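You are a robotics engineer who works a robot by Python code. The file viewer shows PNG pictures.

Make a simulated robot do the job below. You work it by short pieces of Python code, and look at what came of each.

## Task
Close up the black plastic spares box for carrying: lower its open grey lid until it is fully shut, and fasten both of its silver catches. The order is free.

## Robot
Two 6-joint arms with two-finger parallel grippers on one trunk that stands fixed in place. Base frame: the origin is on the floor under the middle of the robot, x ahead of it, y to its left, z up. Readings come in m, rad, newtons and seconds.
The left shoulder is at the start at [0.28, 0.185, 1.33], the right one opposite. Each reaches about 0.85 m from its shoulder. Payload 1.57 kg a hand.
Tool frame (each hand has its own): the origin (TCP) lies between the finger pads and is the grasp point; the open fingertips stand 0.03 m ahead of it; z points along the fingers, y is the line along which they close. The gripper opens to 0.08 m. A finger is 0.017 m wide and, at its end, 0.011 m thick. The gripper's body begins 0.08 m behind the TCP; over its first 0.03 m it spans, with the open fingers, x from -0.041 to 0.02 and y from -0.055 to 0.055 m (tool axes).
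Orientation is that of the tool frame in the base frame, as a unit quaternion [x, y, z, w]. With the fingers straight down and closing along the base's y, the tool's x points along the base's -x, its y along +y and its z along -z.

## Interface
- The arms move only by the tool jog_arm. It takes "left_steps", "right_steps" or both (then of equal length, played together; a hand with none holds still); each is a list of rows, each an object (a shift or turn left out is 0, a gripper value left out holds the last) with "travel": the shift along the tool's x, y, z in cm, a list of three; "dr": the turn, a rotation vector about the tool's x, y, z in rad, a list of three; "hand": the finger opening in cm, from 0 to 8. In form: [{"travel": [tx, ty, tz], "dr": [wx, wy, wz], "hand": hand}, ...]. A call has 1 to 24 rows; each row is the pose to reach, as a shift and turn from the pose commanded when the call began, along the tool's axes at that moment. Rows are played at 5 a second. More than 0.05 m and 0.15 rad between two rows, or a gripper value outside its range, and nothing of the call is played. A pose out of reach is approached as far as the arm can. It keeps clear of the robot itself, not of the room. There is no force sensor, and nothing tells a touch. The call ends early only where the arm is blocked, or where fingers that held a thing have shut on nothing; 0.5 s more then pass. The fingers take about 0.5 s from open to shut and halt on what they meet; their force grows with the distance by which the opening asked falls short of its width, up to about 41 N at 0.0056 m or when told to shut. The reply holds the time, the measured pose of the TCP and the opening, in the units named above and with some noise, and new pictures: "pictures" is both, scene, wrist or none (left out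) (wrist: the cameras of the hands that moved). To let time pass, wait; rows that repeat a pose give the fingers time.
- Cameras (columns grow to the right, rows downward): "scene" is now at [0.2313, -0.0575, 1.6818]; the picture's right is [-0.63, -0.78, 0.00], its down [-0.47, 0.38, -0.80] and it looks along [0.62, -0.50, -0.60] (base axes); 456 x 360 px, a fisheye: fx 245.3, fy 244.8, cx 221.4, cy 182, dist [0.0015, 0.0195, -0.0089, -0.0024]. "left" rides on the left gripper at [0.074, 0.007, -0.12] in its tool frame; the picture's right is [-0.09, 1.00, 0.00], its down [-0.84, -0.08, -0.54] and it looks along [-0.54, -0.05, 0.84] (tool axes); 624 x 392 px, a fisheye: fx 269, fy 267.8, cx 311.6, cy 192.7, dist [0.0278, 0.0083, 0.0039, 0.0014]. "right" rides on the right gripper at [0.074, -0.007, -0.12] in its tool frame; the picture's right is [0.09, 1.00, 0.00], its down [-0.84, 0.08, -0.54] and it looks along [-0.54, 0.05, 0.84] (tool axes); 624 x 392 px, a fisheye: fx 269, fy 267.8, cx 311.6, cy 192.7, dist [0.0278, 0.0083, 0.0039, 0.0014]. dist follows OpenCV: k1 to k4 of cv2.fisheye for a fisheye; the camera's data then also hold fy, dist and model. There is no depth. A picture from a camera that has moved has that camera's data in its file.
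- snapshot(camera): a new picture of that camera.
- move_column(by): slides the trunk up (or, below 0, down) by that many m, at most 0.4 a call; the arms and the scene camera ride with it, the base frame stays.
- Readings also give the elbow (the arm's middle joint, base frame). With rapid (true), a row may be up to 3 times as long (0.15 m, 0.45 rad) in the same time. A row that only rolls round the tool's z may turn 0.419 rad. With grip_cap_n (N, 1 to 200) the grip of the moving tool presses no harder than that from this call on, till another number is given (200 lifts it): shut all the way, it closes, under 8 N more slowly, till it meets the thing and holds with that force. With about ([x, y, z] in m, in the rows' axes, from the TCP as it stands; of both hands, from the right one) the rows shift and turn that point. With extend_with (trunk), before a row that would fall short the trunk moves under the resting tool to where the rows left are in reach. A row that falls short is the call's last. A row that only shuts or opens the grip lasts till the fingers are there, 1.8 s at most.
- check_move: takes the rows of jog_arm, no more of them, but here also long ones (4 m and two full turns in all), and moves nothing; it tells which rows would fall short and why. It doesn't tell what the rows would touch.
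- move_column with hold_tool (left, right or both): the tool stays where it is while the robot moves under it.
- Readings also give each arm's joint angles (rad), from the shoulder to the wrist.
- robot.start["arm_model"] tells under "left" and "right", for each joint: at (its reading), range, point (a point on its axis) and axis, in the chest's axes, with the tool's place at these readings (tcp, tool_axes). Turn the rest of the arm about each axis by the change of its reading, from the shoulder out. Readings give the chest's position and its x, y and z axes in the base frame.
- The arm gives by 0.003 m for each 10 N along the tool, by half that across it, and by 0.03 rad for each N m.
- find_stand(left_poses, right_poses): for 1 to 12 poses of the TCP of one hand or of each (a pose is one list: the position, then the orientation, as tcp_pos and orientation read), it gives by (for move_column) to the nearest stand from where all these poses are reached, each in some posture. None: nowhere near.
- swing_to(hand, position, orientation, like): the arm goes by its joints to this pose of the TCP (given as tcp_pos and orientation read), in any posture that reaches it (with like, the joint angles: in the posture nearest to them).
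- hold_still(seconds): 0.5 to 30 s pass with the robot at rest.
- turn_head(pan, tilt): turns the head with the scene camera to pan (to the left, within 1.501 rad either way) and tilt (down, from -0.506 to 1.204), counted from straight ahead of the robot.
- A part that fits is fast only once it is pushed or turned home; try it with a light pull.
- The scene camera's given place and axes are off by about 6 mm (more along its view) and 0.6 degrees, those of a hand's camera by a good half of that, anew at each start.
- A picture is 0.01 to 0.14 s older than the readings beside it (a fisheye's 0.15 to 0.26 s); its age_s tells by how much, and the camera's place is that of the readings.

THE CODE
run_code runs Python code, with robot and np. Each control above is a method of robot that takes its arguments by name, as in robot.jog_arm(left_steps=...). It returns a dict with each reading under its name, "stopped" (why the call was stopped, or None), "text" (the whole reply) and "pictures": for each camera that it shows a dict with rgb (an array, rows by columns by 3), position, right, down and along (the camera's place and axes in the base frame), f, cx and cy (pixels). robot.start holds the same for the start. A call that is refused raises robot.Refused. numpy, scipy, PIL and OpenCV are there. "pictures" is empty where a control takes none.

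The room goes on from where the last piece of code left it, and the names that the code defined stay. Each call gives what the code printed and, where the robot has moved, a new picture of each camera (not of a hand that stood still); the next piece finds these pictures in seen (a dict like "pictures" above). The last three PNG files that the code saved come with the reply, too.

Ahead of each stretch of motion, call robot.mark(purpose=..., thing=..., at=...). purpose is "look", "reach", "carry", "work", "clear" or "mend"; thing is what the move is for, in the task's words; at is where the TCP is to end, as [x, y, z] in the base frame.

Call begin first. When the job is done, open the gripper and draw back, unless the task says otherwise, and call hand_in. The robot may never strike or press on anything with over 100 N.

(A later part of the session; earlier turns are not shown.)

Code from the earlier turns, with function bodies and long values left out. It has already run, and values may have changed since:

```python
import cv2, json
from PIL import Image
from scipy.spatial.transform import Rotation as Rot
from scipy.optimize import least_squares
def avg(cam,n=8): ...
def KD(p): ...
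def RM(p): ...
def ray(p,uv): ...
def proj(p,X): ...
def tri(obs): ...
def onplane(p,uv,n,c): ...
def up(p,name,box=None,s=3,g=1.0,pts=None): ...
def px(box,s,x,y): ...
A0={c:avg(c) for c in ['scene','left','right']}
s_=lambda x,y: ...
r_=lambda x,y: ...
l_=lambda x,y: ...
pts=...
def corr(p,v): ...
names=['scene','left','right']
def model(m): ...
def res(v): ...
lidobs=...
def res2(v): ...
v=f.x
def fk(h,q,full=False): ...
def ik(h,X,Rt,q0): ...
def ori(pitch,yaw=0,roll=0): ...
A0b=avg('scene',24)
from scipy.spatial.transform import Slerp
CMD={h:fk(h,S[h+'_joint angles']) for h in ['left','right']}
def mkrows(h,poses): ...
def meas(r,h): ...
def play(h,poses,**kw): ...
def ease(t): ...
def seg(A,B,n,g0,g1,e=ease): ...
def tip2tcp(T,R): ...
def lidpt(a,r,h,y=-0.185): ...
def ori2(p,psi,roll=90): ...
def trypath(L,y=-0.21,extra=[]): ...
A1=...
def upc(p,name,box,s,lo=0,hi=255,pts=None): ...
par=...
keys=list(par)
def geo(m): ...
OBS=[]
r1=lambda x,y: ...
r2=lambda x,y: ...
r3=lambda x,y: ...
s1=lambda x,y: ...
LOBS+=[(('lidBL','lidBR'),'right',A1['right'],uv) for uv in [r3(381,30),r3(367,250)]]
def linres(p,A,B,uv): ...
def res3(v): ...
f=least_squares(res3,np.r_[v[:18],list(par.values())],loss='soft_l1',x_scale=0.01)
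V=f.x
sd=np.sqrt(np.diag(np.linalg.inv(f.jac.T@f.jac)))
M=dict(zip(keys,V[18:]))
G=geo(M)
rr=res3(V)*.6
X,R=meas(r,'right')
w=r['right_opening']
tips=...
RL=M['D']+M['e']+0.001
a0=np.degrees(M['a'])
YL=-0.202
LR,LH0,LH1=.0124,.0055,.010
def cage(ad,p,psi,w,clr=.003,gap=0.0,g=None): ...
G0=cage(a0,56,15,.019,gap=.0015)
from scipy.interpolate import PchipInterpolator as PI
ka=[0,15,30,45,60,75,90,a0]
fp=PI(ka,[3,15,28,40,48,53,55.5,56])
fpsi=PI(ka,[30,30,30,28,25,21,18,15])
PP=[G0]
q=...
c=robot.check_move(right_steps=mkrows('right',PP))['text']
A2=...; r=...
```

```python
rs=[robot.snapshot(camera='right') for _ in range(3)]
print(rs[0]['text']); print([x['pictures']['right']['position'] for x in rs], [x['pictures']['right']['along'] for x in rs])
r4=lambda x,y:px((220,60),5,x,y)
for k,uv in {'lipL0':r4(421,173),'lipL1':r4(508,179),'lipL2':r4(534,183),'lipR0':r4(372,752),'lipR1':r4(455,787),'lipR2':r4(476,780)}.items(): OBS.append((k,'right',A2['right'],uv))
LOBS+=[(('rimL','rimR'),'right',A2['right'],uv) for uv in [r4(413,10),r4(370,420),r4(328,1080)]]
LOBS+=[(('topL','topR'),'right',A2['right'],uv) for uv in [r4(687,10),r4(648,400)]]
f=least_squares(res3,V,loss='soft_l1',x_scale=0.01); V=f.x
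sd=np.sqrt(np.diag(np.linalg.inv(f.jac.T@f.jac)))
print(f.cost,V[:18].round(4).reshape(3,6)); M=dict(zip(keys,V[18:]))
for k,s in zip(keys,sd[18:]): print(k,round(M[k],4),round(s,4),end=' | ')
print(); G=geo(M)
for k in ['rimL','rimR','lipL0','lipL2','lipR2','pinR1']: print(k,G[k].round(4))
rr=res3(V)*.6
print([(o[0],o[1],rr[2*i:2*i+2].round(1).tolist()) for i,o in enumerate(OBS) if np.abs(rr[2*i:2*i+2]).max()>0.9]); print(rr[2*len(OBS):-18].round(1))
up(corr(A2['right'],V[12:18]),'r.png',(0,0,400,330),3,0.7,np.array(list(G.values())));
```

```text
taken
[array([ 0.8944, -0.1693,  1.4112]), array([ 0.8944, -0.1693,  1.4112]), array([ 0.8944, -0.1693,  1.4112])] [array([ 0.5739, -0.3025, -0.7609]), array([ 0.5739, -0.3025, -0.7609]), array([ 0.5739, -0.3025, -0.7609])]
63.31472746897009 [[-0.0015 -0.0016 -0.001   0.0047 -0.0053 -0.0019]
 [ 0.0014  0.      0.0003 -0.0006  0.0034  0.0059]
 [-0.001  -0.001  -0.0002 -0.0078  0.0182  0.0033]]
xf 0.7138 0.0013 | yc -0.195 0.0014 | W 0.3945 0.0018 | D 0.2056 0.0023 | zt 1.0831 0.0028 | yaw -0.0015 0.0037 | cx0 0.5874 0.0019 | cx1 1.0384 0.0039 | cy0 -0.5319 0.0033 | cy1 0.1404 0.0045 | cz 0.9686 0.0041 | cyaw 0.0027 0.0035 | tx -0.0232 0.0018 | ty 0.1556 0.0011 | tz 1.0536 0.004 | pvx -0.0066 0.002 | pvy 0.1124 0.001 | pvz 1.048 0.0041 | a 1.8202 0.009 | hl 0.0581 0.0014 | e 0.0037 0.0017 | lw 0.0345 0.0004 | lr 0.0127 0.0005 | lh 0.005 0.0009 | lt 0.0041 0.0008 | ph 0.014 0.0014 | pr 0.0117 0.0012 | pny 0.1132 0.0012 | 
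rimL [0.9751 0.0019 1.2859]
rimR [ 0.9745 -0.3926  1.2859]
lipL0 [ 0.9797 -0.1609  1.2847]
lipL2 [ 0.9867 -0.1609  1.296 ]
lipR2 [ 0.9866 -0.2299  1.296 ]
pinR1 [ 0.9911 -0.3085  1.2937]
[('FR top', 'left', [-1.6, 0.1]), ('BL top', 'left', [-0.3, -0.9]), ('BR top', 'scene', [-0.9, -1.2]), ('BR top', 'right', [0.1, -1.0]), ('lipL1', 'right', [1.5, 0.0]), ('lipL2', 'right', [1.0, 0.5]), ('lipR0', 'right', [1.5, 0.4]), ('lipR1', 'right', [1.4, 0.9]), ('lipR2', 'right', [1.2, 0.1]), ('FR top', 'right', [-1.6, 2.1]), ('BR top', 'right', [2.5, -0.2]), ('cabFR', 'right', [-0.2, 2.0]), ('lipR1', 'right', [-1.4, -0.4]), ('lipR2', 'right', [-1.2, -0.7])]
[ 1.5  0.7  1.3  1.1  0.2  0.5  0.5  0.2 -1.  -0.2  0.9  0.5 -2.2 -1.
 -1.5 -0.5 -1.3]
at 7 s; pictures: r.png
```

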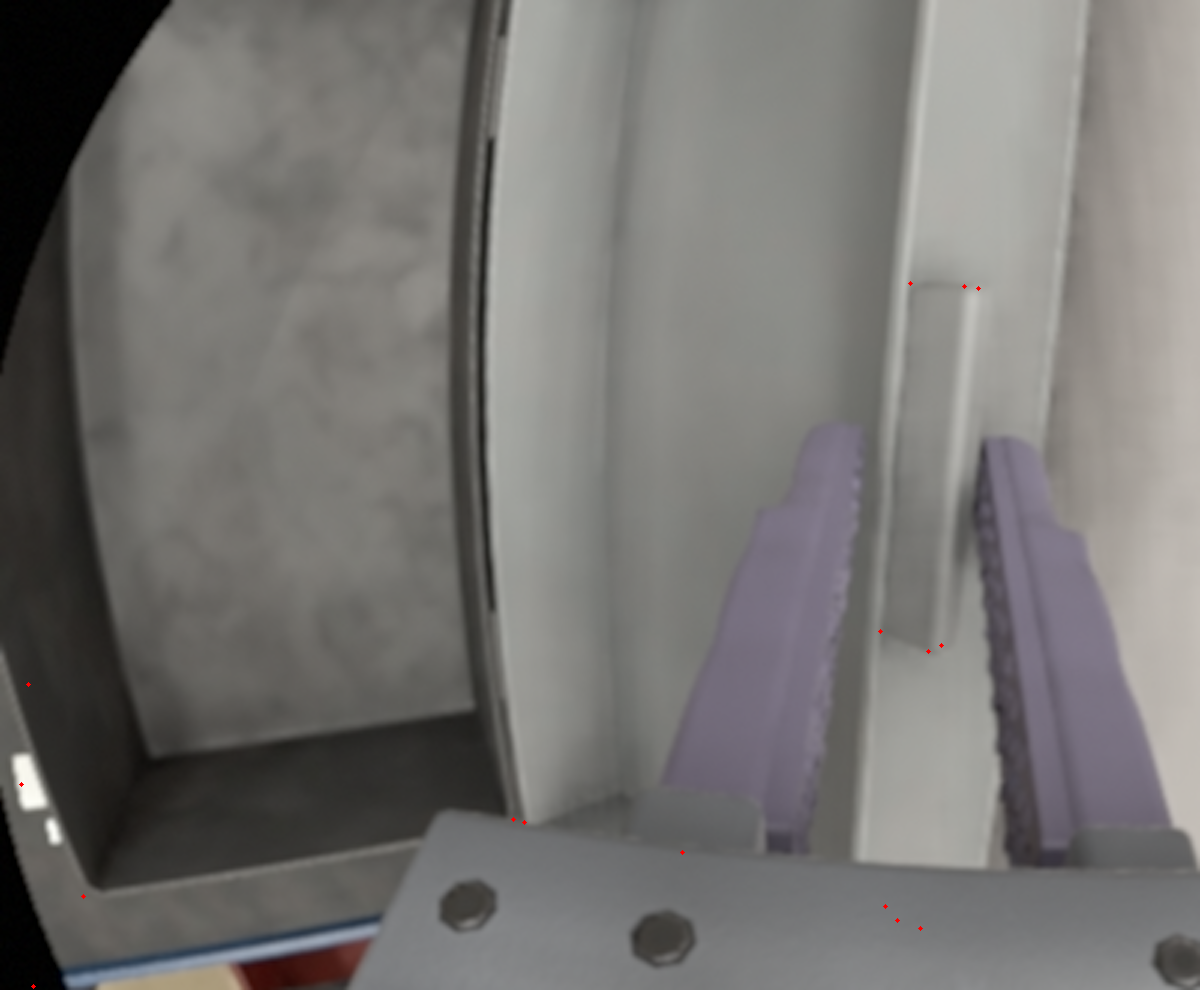

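```python
def shift(p,q,box):
    a=p['rgbf'][box[1]:box[3],box[0]:box[2]].mean(2).astype(np.float32); b=q['rgbf'][box[1]:box[3],box[0]:box[2]].mean(2).astype(np.float32)
    c,w=cv2.findTransformECC(a,b,np.eye(2,3,dtype=np.float32),cv2.MOTION_TRANSLATION,(3,100,1e-6),None,1); return w[:,2].round(2),round(c,3)
for nm,bx in {'lid corner':(55,165,85,195),'box corner':(98,262,140,298),'cab':(85,325,125,358)}.items(): print(nm,shift(A1['scene'],A2['scene'],bx),shift(A0['scene'],A1['scene'],bx))
r5=lambda x,y:px((0,0),3,x,y)
OBS+=[('FR top','right',A2['right'],r5(92,893)),('lidBR','right',A2['right'],r5(525,823))]
LOBS+=[(('lidBL','lidBR'),'right',A2['right'],uv) for uv in [r5(488,250),r5(492,550)]]
def fit(V0,show=True):
    views=[]
    for o in OBS+LOBS:
        if o[1]!='scene' and not any(o[2] is w for w in views): views.append(o[2])
    nk=18+len(keys)
    def cams(v):
        c={}
        for o in OBS+LOBS:
            n,p=o[1],o[2]
            if id(p) in c: continue
            i=names.index(n); d=v[6*i:6*i+6].copy()
            for j,w in enumerate(views):
                if w is p: d=d+v[nk+6*j:nk+6*j+6]
            c[id(p)]=corr(p,d)
        return c
    def rs(v):
        m=dict(zip(keys,v[18:nk])); G=geo(m); r=[]; c=cams(v)
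        for k,n,p,uv in OBS: r+=list((proj(c[id(p)],G[k])[0]-uv)/0.6)
        for (k1,k2),n,p,uv in LOBS: r.append(linres(c[id(p)],G[k1],G[k2],uv)/0.6)
        r+=list(v[0:3]/0.004)+list(v[3:6]/0.007)+list(v[6:9]/0.002)+list(v[9:12]/0.004)+list(v[12:15]/0.002)+list(v[15:18]/0.004)
        r+=list((v[nk:].reshape(-1,6)/[.001,.001,.001,.002,.002,.002]).ravel())
        return np.array(r)
    f=least_squares(rs,np.r_[V0[:nk],np.zeros(6*len(views))],loss='soft_l1',x_scale=0.01); V=f.x
    sd=np.sqrt(np.diag(np.linalg.pinv(f.jac.T@f.jac))); M=dict(zip(keys,V[18:nk]))
    print(f.cost,V[:18].round(4).reshape(3,6),V[nk:].round(4).reshape(-1,6),sep='\n')
    for k,s in zip(keys,sd[18:]): print(k,round(M[k],4),round(s,4),end=' | ')
    print(); return V,M,cams(V)
V,M,CC=fit(V); G=geo(M)
for k in ['rimL','rimR','lipL0','lipL2','lipR2','pinR1']: print(k,G[k].round(4))
```

```text
lid corner (array([-0.02,  0.01], dtype=float32), 1.0) (array([ 0.02, -0.01], dtype=float32), 0.999)
box corner (array([-0.01,  0.01], dtype=float32), 0.999) (array([0.02, 0.01], dtype=float32), 0.997)
cab (array([-0.02, -0.01], dtype=float32), 1.0) (array([0.03, 0.01], dtype=float32), 1.0)
35.92384751894039
[[-0.0002 -0.0013 -0.0015  0.0073 -0.0036 -0.0059]
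 [-0.0001 -0.0007  0.0005  0.0007  0.      0.0021]
 [ 0.0023  0.0016  0.0004 -0.0023  0.007  -0.0024]]
[[ 0.0003  0.     -0.      0.0005  0.0021  0.0009]
 [-0.     -0.0002  0.0001  0.0002  0.      0.0005]
 [ 0.0011  0.0007  0.0002 -0.0003  0.0001 -0.0022]
 [-0.0009 -0.0003 -0.0001 -0.0007 -0.0007  0.0002]]
xf 0.712 0.0017 | yc -0.1984 0.0016 | W 0.3943 0.002 | D 0.2044 0.0018 | zt 1.0835 0.0032 | yaw 0.0036 0.0035 | cx0 0.5848 0.0021 | cx1 1.0341 0.0041 | cy0 -0.5372 0.0035 | cy1 0.1339 0.004 | cz 0.9703 0.0045 | cyaw 0.0048 0.0033 | tx -0.0231 0.0017 | ty 0.1554 0.0011 | tz 1.054 0.0041 | pvx -0.0068 0.0019 | pvy 0.1123 0.001 | pvz 1.0489 0.0044 | a 1.8422 0.0073 | hl 0.0603 0.0014 | e 0.0045 0.0013 | lw 0.035 0.0005 | lr 0.0128 0.0004 | lh 0.0048 0.0005 | lt 0.0043 0.0005 | ph 0.0155 0.0014 | pr 0.0119 0.0013 | pny 0.1151 0.0016 | 
rimL [ 9.7620e-01 -4.0000e-04  1.2847e+00]
rimR [ 0.9777 -0.3946  1.2847]
lipL0 [ 0.9815 -0.1625  1.2835]
lipL2 [ 0.989  -0.1625  1.2946]
lipR2 [ 0.9893 -0.2324  1.2946]
pinR1 [ 0.9954 -0.3126  1.292 ]
at 7 s; pictures: none, as the robot has not moved
```

```python
H=np.array([M['xf']+M['D']+M['e'],M['yc'],M['zt']-0.001]); RL=M['D']+M['e']+0.001
n=16; aE=35
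P=[]
for i in range(1,n+1):
    ad=a0+(aE-a0)*ease(i/n); P.append(cage(ad,float(fp(ad)),float(fpsi(ad)),.020,gap=.001,g=1.9))
robot.mark(purpose='work',thing='grey lid of the spares box',at=cage(0,3,30,.012)[0].tolist())
r=play('right',P)
A3={c:avg(c) for c in ['scene','right','left']}
M3=dict(M,a=np.radians(aE)); pp=np.array(list(geo(M3).values()))
up(corr(A3['right'],V[12:18]),'r.png',(220,60,400,280),5,1,pp); up(corr(A3['scene'],V[:6]),'s.png',(40,150,240,320),6,1,pp); up(corr(A3['left'],V[6:12]),'l.png',(110,100,370,300),5,1,pp);
```

```text
stopped None t 10.8 pos [ 0.7223 -0.2177  1.2219] err mm [ 0.1 -0.9  0.2] rot [ 0.003 -0.002 -0.002] open 0.0184 q [0.476, 0.527, 0.0, 2.328, 1.913, 0.967, -0.962] chest [0.2793, -0.0004, 1.3298]
at 11 s; pictures: scene, right, r.png, s.png, l.png
```

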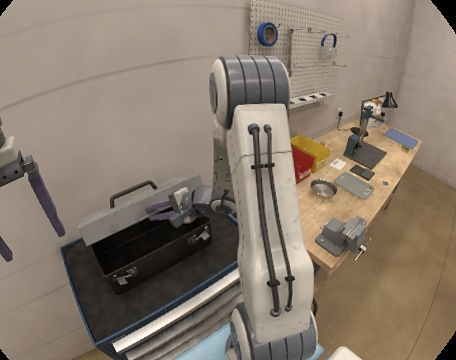

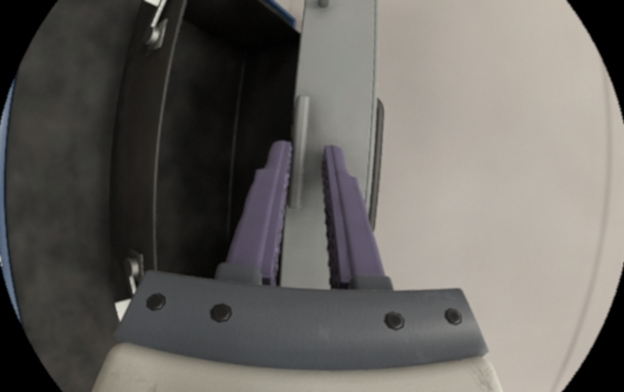

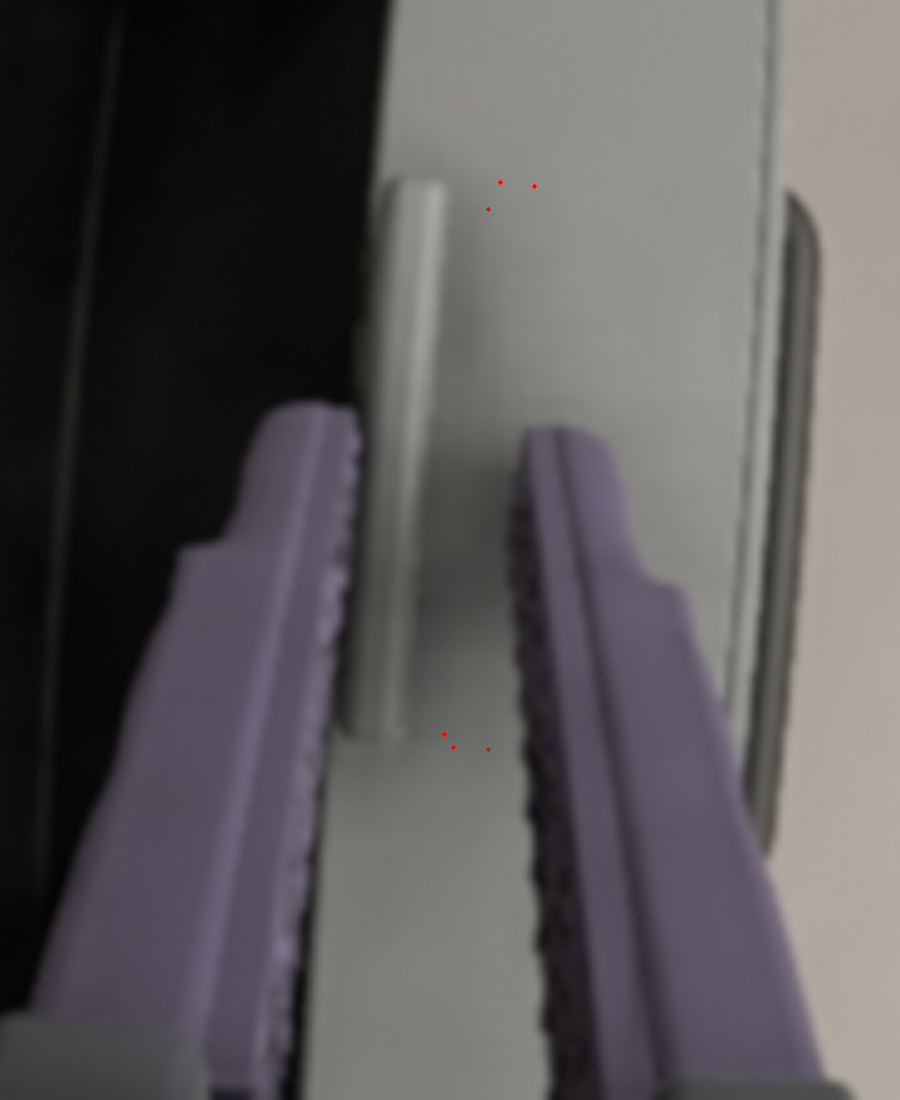

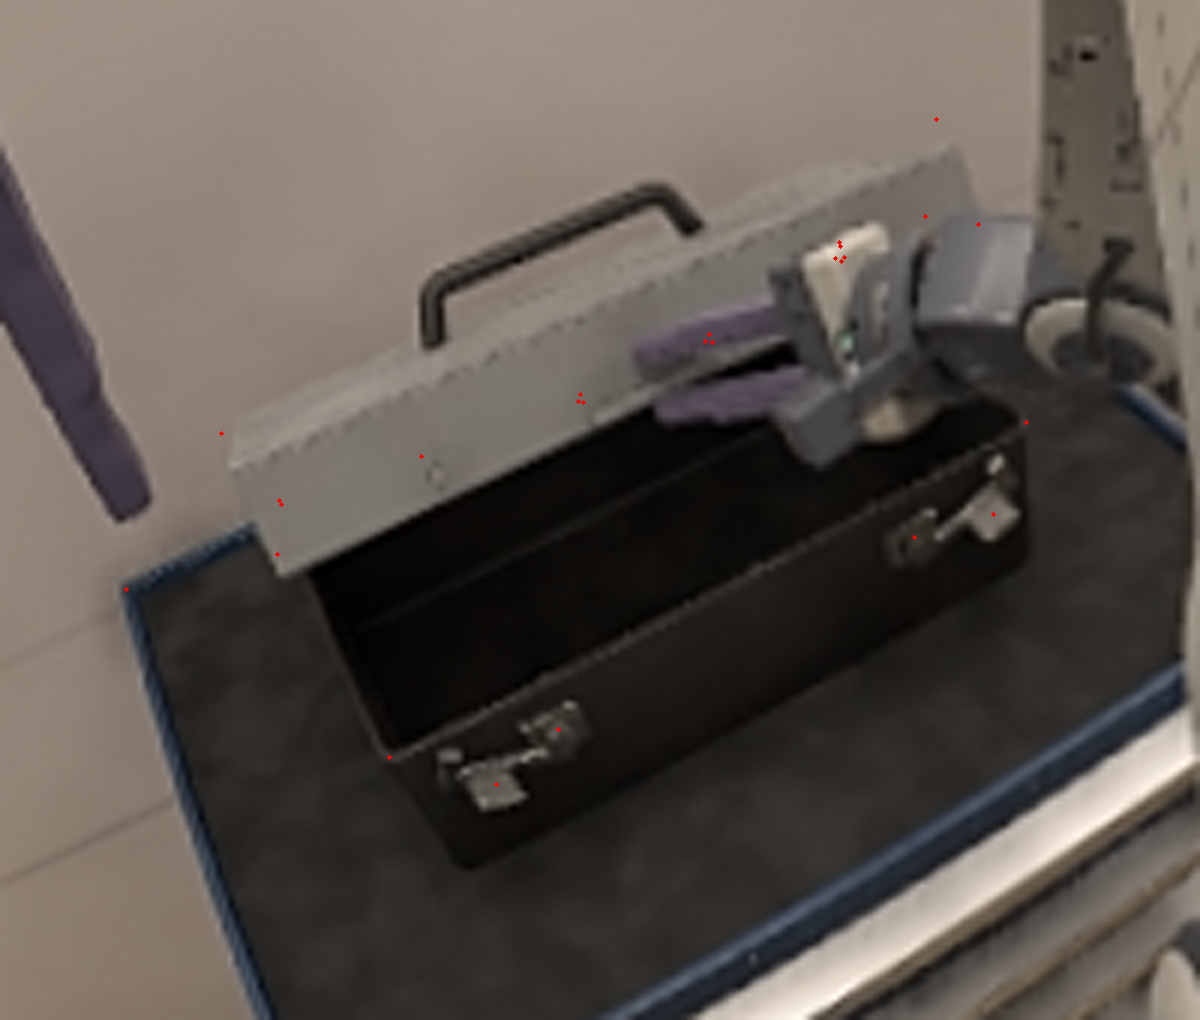

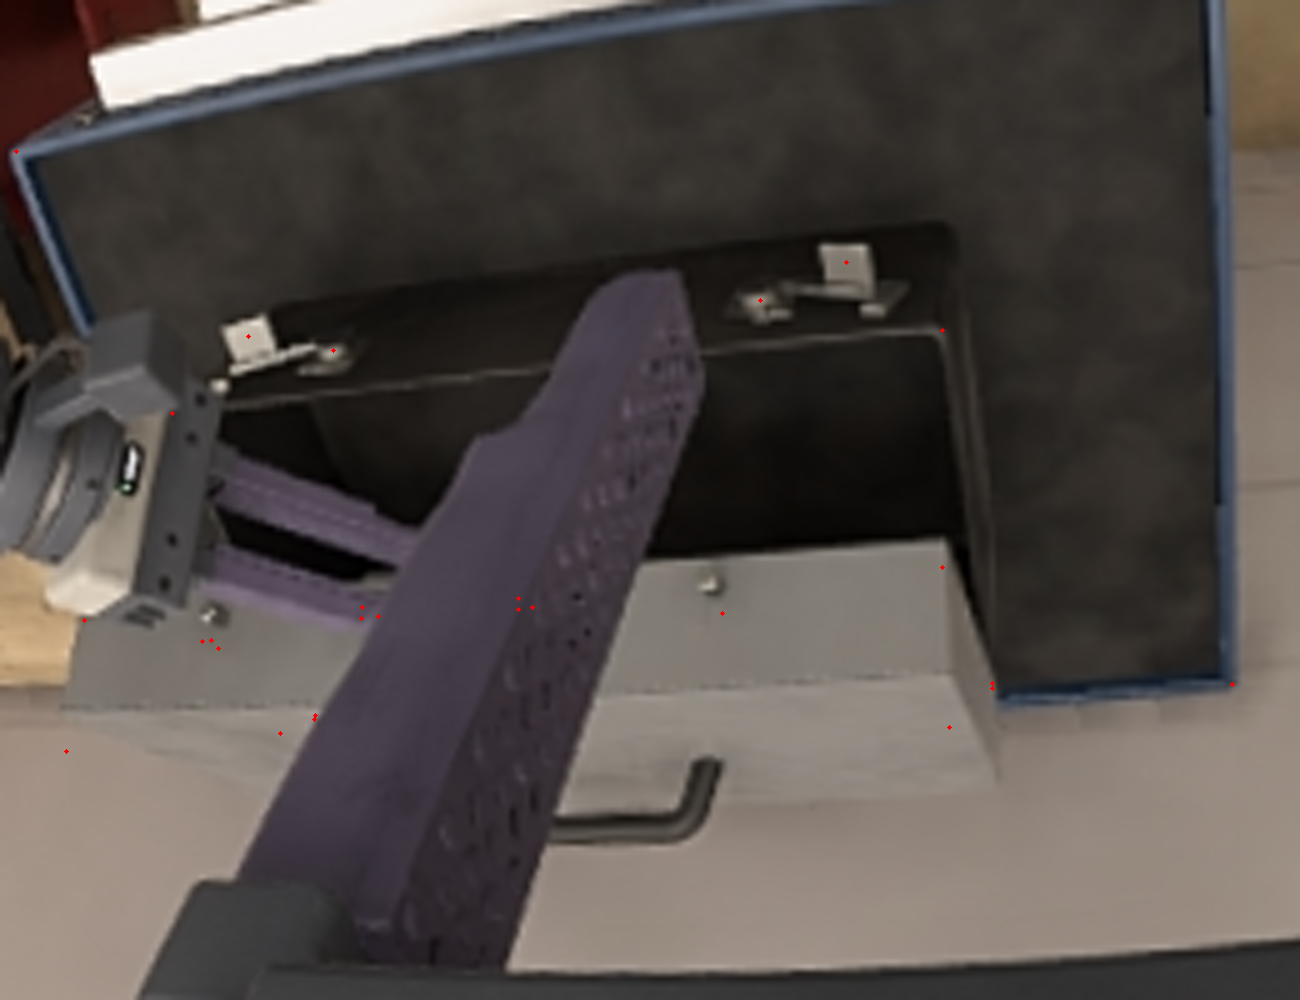

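```python
a_=up(A3['right'],None,(110,0,210,70),8,0.6); b_=up(A3['right'],None,(90,230,190,340),8,0.6)
Image.fromarray(np.vstack([a_,b_])).save('s.png')
up(corr(A3['right'],V[12:18]),'r.png',(0,0,420,340),3,0.6,np.array(list(geo(dict(M,a=np.radians(32))).values())));
```

```text
at 11 s; pictures: s.png, r.png
```

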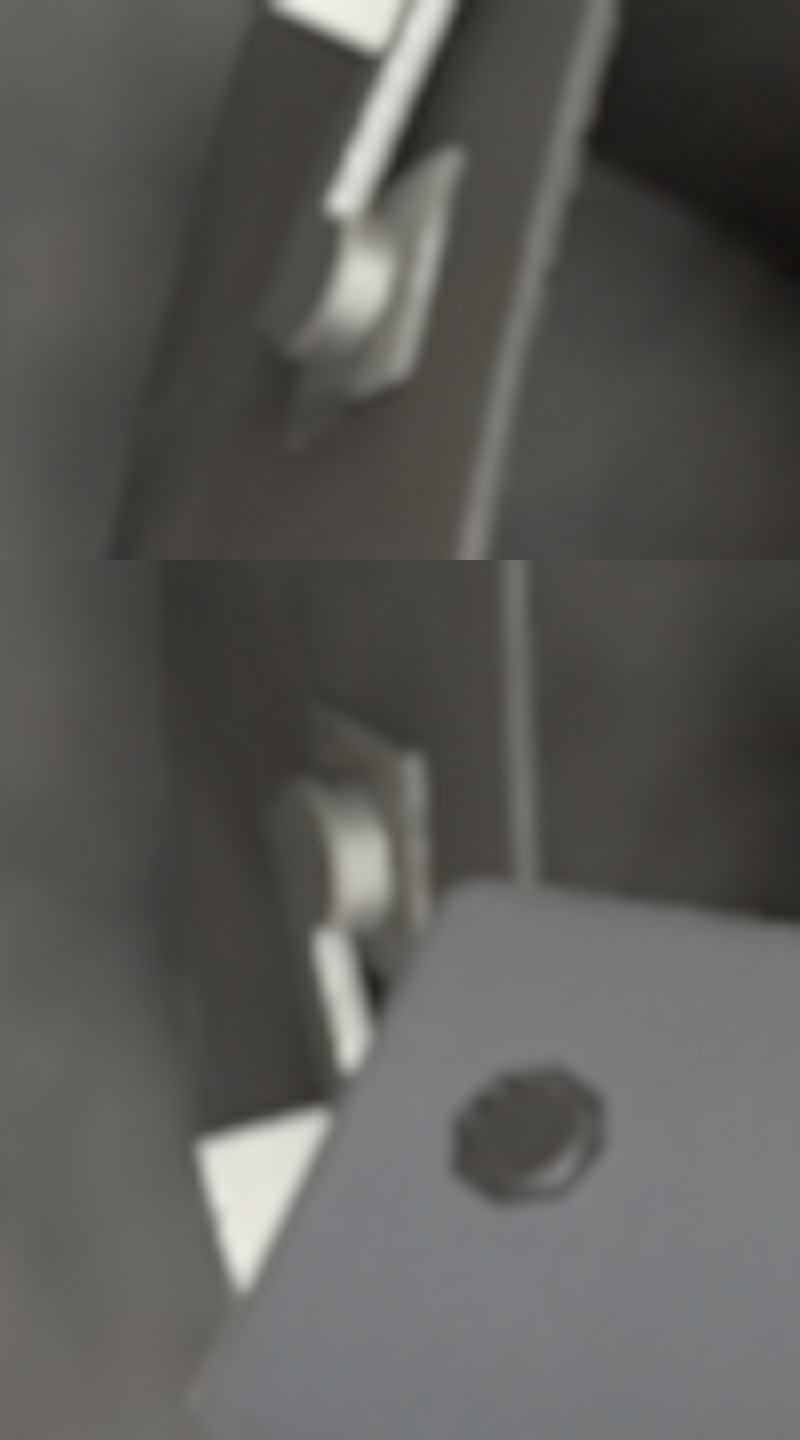

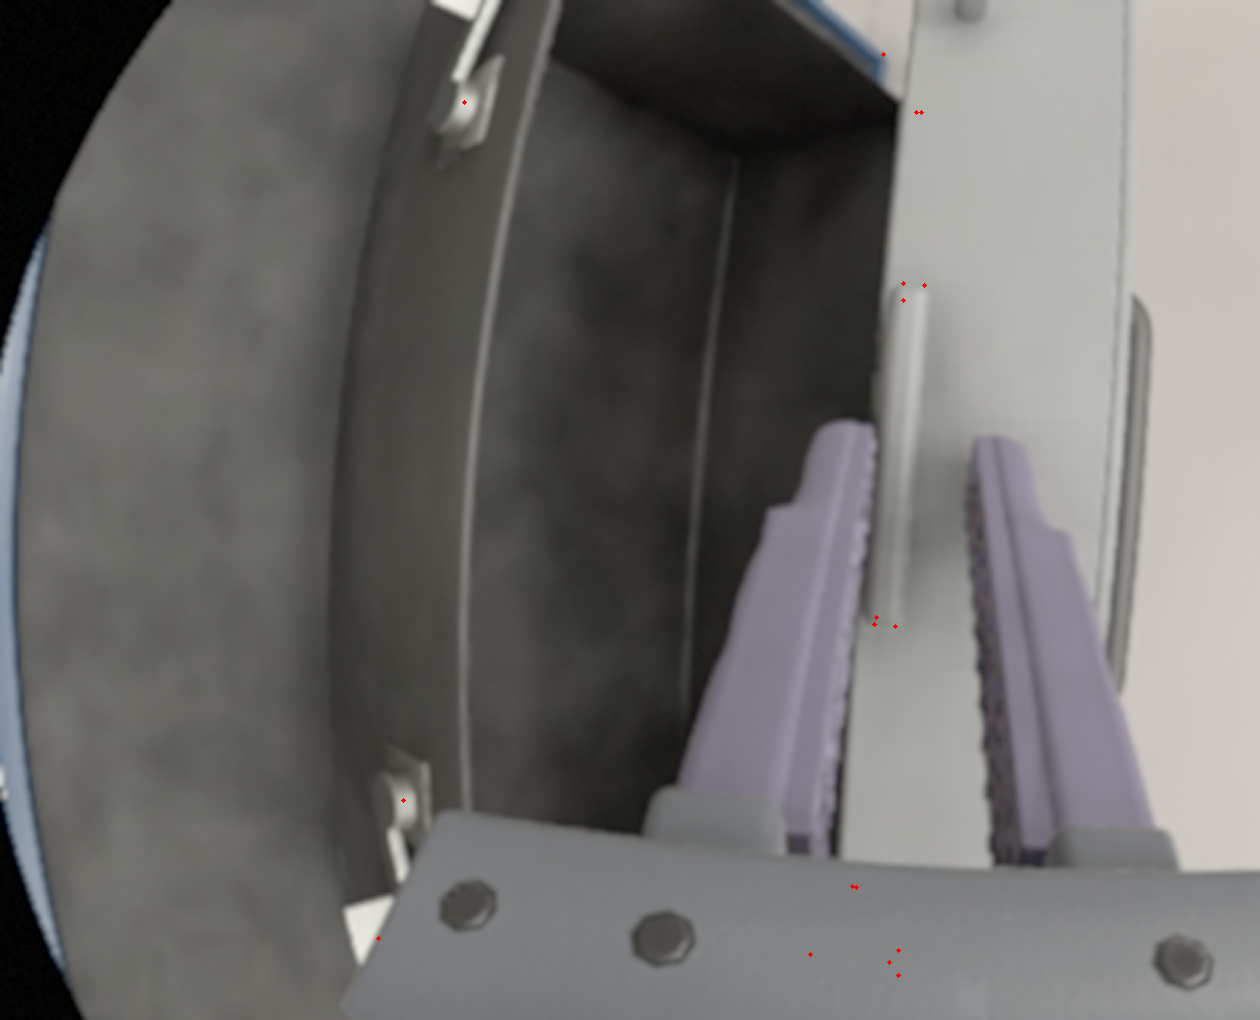

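```python
geo1=geo
def geo(m):
    g=geo1(m); g.update({k+'_b':x for k,x in geo1(dict(m,a=m['a2'])).items()}); g.update({k+'_c':x for k,x in geo1(dict(m,a=0.)).items()}); return g
keys=keys+['a2']; V=np.r_[V[:18+len(keys)-1],np.radians(32)]
s6=lambda x,y:px((40,150),6,x,y); l6=lambda x,y:px((110,100),5,x,y)
OBS+=[('pivL','right',A3['right'],r5(465,105)),('pivR','right',A3['right'],r5(404,803)),('lipL1_b','right',A3['right'],r4(402,177)),('lipL2_b','right',A3['right'],r4(446,181)),('lipR1_b','right',A3['right'],r4(355,741)),('lipR2_b','right',A3['right'],r4(400,741))]
OBS+=[('rimL_b','scene',A0['scene'],s6(280,578)),('topL_b','scene',A0['scene'],s6(230,467)),('topR_b','scene',A0['scene'],s6(955,147)),('rimL_b','left',A0['left'],l6(945,537)),('topL_b','left',A0['left'],l6(952,673)),('topR_b','left',A0['left'],l6(60,708))]
LOBS+=[(('FL top','FR top'),'right',A3['right'],uv) for uv in [r5(510,170),r5(466,480),r5(460,760)]]
LOBS+=[(('rimL_b','rimR_b'),'right',A3['right'],uv) for uv in [r5(912,10),r5(888,230),r5(843,800)]]
LOBS+=[(('topL_b','topR_b'),'right',A3['right'],uv) for uv in [r5(1134,20),r5(1130,280)]]
V,M,CC=fit(V); G=geo(M)
for k in ['rimL_b','lipL1_b','lipL1_c','lipR1_c','lipL2_c','pinR1_c']: print(k,G[k].round(4))
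X,R=CMD['right']; T=X+R@np.array([-.0085,-.0095,.03]); a2=M['a2']
print('lead corner r,h',(T-G['rimL_b']/2-G['rimR_b']/2)@np.array([[-np.cos(a2),0,np.sin(a2)],[np.sin(a2),0,np.cos(a2)]]).T)
for ad in [3,0]:
    X,R,_=cage(ad,3,30,.02,gap=.001); print(ad,X+R@np.array([-.0085,-.0095,.03]),X+R@np.array([-.0085,.0095,.03]))
```

```text
60.44913346944359
[[ 0.0012 -0.0002 -0.0017  0.0073 -0.0052 -0.0043]
 [-0.0001  0.0002  0.0002  0.0018  0.0017  0.0032]
 [ 0.001   0.0012  0.0017 -0.0016  0.0079 -0.0013]]
[[ 0.0004  0.     -0.0003  0.0001  0.003   0.001 ]
 [-0.      0.0001  0.0001  0.0004  0.0004  0.0007]
 [ 0.0006  0.0006  0.0004 -0.0005 -0.001  -0.0034]
 [-0.0015  0.0001 -0.     -0.0008 -0.0006 -0.0006]
 [ 0.0001 -0.0004  0.0003  0.0008  0.0007  0.0012]]
xf 0.7109 0.0016 | yc -0.1978 0.0014 | W 0.3967 0.0017 | D 0.209 0.0015 | zt 1.0816 0.0022 | yaw 0.0021 0.0028 | cx0 0.5852 0.0021 | cx1 1.0356 0.0041 | cy0 -0.5363 0.0032 | cy1 0.1362 0.0035 | cz 0.9684 0.0037 | cyaw 0.004 0.003 | tx -0.0212 0.0016 | ty 0.1557 0.001 | tz 1.0519 0.0035 | pvx -0.0041 0.0011 | pvy 0.1126 0.001 | pvz 1.0466 0.0031 | a 1.8204 0.0052 | hl 0.0554 0.0007 | e 0.0021 0.0012 | lw 0.0342 0.0003 | lr 0.012 0.0003 | lh 0.0047 0.0003 | lt 0.005 0.0003 | ph 0.015 0.0011 | pr 0.0115 0.001 | pny 0.1126 0.0011 | a2 0.5588 0.0031 | 
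rimL_b [7.4260e-01 6.0000e-04 1.1935e+00]
lipL1_b [ 0.7352 -0.1636  1.2039]
lipL1_c [ 0.6988 -0.1636  1.0863]
lipR1_c [ 0.6989 -0.232   1.0863]
lipL2_c [ 0.6988 -0.1636  1.0913]
pinR1_c [ 0.6997 -0.3104  1.0966]
lead corner r,h [0.00236585 0.00319031]
3 [ 0.70786735 -0.20936122  1.08511713] [ 0.70886173 -0.20936122  1.10409109]
0 [ 0.70658116 -0.20936122  1.07351922] [ 0.70757554 -0.20936122  1.09249318]
at 11 s; pictures: none, as the robot has not moved
```

```python
n=11; P=[]
for i in range(1,n+1):
    ad=35+(1.5-35)*ease(i/n); P.append(cage(ad,float(fp(ad)),float(fpsi(ad)),.020,clr=.003+.0007*i/n,gap=.001,g=1.9))
robot.mark(purpose='work',thing='grey lid of the spares box',at=P[-1][0].tolist())
r=play('right',P)
A4={c:avg(c) for c in ['scene','right','left']}
pp=np.array([x for k,x in G.items() if k.endswith('_c')])
up(corr(A4['right'],V[12:18]),'r.png',(100,0,480,330),4,0.7,pp); up(A4['scene'],'s.png',(40,150,240,320),6,0.8); up(A4['left'],'l.png',(110,100,370,300),5,0.8);
```

```text
stopped None t 13.5 pos [ 0.6775 -0.2178  1.0905] err mm [ 1.1 -0.8 -0.4] rot [ 0.    -0.002  0.002] open 0.0182 q [0.618, 1.283, 0.0, 2.243, 1.995, 1.667, -1.881] chest [0.2792, -0.0005, 1.3299]
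at 14 s; pictures: scene, right, r.png, s.png, l.png
```

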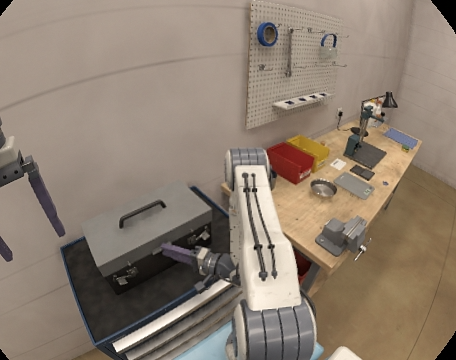

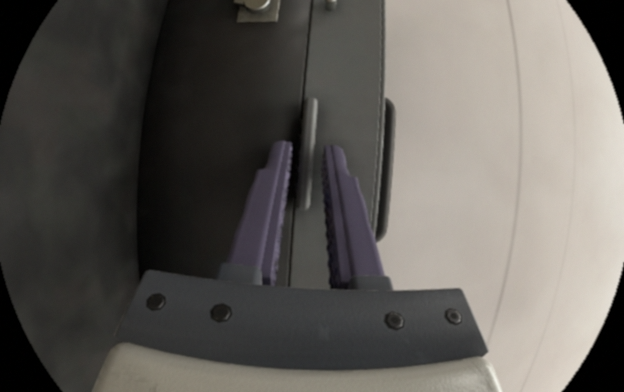

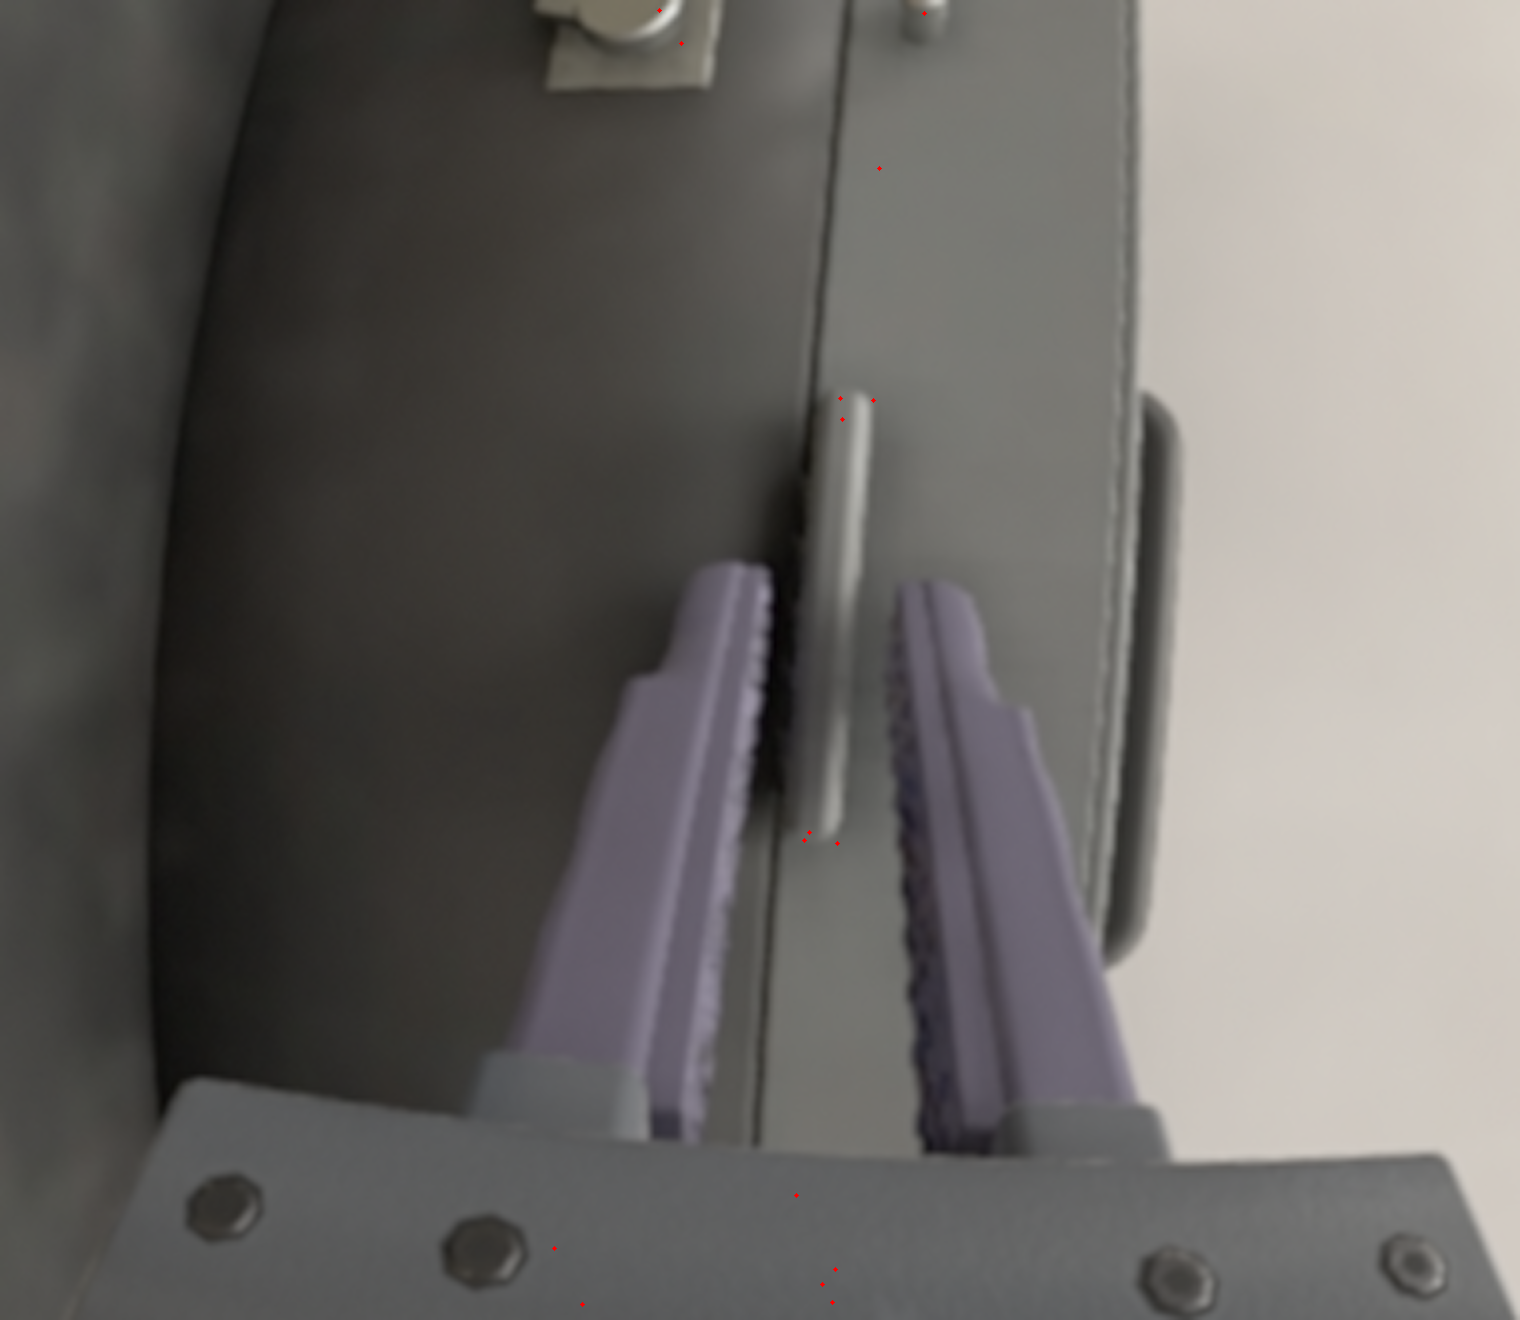

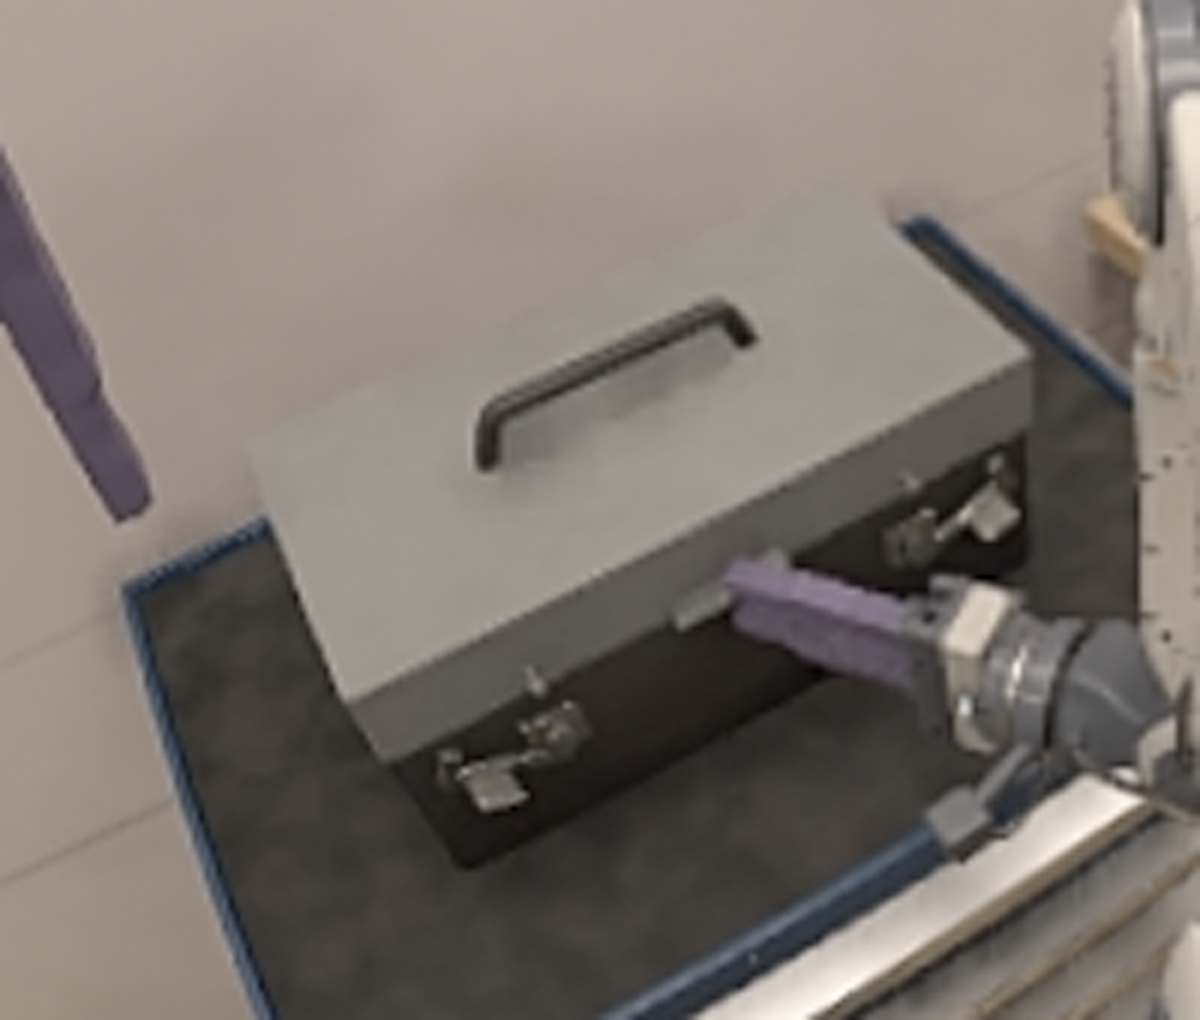

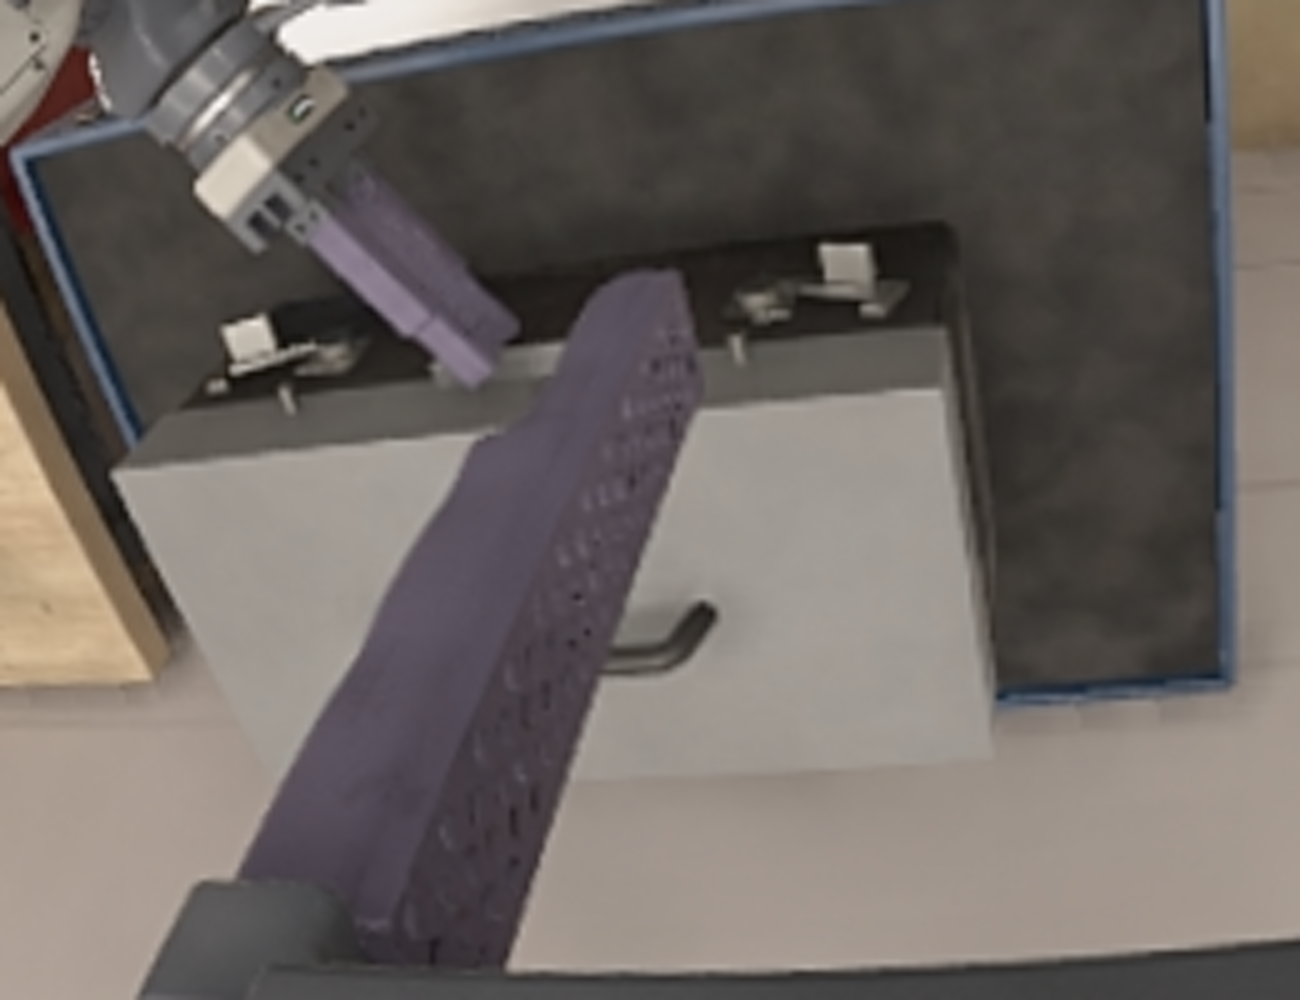

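```python
def bez(Ps,t):
    Ps=[np.array(p,float) for p in Ps]
    while len(Ps)>1: Ps=[(1-t)*a+t*b for a,b in zip(Ps,Ps[1:])]
    return Ps[0]
X0,R0=CMD['right']; T0=X0+.03*R0[:,2]; RH=ori2(12,6)
sl=Slerp([0,1],Rot.from_matrix([R0,RH])); n=12; P=[]
for i in range(1,n+1):
    s=ease(i/n); T=bez([T0,[.645,-.235,1.093],[.635,-.35,1.034],[.660,-.362,1.031]],s); R=sl(s).as_matrix()
    P.append((tip2tcp(T,R),R,1.9 if i<4 else 0))
q=np.array(r['right_joint angles'])
for X,R,g in P:
    q,e=ik('right',X,R,q); print((X+.03*R[:,2]).round(3),g,q.round(2),round(e,4))
c=robot.check_move(right_steps=mkrows('right',P+[(tip2tcp(t,RH),RH,0) for t in [[.694,-.362,1.031],[.694,-.35,1.06],[.694,-.32,1.08],[.63,-.34,1.10]]]))['text']; print(c)
if 'every row' in c:
    robot.mark(purpose='reach',thing='right silver catch',at=tip2tcp([.694,-.362,1.031],RH).tolist())
    r=play('right',P,grip_cap_n=200)
    A5={c:avg(c) for c in ['scene','right','left']}
    up(A5['right'],'r.png',(220,20,420,220),6,0.7); up(A5['left'],'l.png',(110,100,240,220),8,0.8)
```

```text
[ 0.699 -0.204  1.089] 1.9 [ 0.63  1.29  0.    2.25  1.99  1.67 -1.9 ] 0.0
[ 0.69  -0.211  1.089] 1.9 [ 0.66  1.29  0.    2.28  1.98  1.67 -1.92] 0.0
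[ 0.679 -0.223  1.087] 1.9 [ 0.72  1.29  0.    2.31  1.96  1.66 -1.96] 0.0
[ 0.667 -0.241  1.081] 0 [ 0.79  1.31  0.    2.32  1.94  1.64 -1.98] 0.0
[ 0.657 -0.264  1.073] 0 [ 0.88  1.32  0.    2.31  1.91  1.62 -1.99] 0.0
[ 0.65  -0.29   1.063] 0 [ 0.95  1.33  0.    2.28  1.9   1.59 -1.99] 0.0
[ 0.647 -0.315  1.052] 0 [ 1.    1.35  0.    2.25  1.91  1.56 -1.97] 0.0
[ 0.648 -0.335  1.043] 0 [ 1.03  1.36  0.    2.22  1.94  1.55 -1.95] 0.0
[ 0.651 -0.35   1.036] 0 [ 1.03  1.36  0.    2.2   1.98  1.55 -1.93] 0.0
[ 0.655 -0.358  1.033] 0 [ 1.02  1.36  0.    2.2   2.03  1.55 -1.92] 0.0
[ 0.659 -0.361  1.031] 0 [ 1.    1.36  0.    2.2   2.07  1.56 -1.92] 0.0
[ 0.66  -0.362  1.031] 0 [ 0.99  1.36  0.    2.2   2.08  1.56 -1.92] 0.0
every row is in reach
stopped None t 16.3 pos [ 0.6311 -0.3651  1.0369] err mm [ 0.3  0.  -0.3] rot [0.003 0.    0.003] open 0.0 q [0.995, 1.356, 0.0, 2.201, 2.08, 1.557, -1.915] chest [0.2792, -0.0005, 1.3299]
at 16 s; pictures: scene, right, r.png, l.png
```

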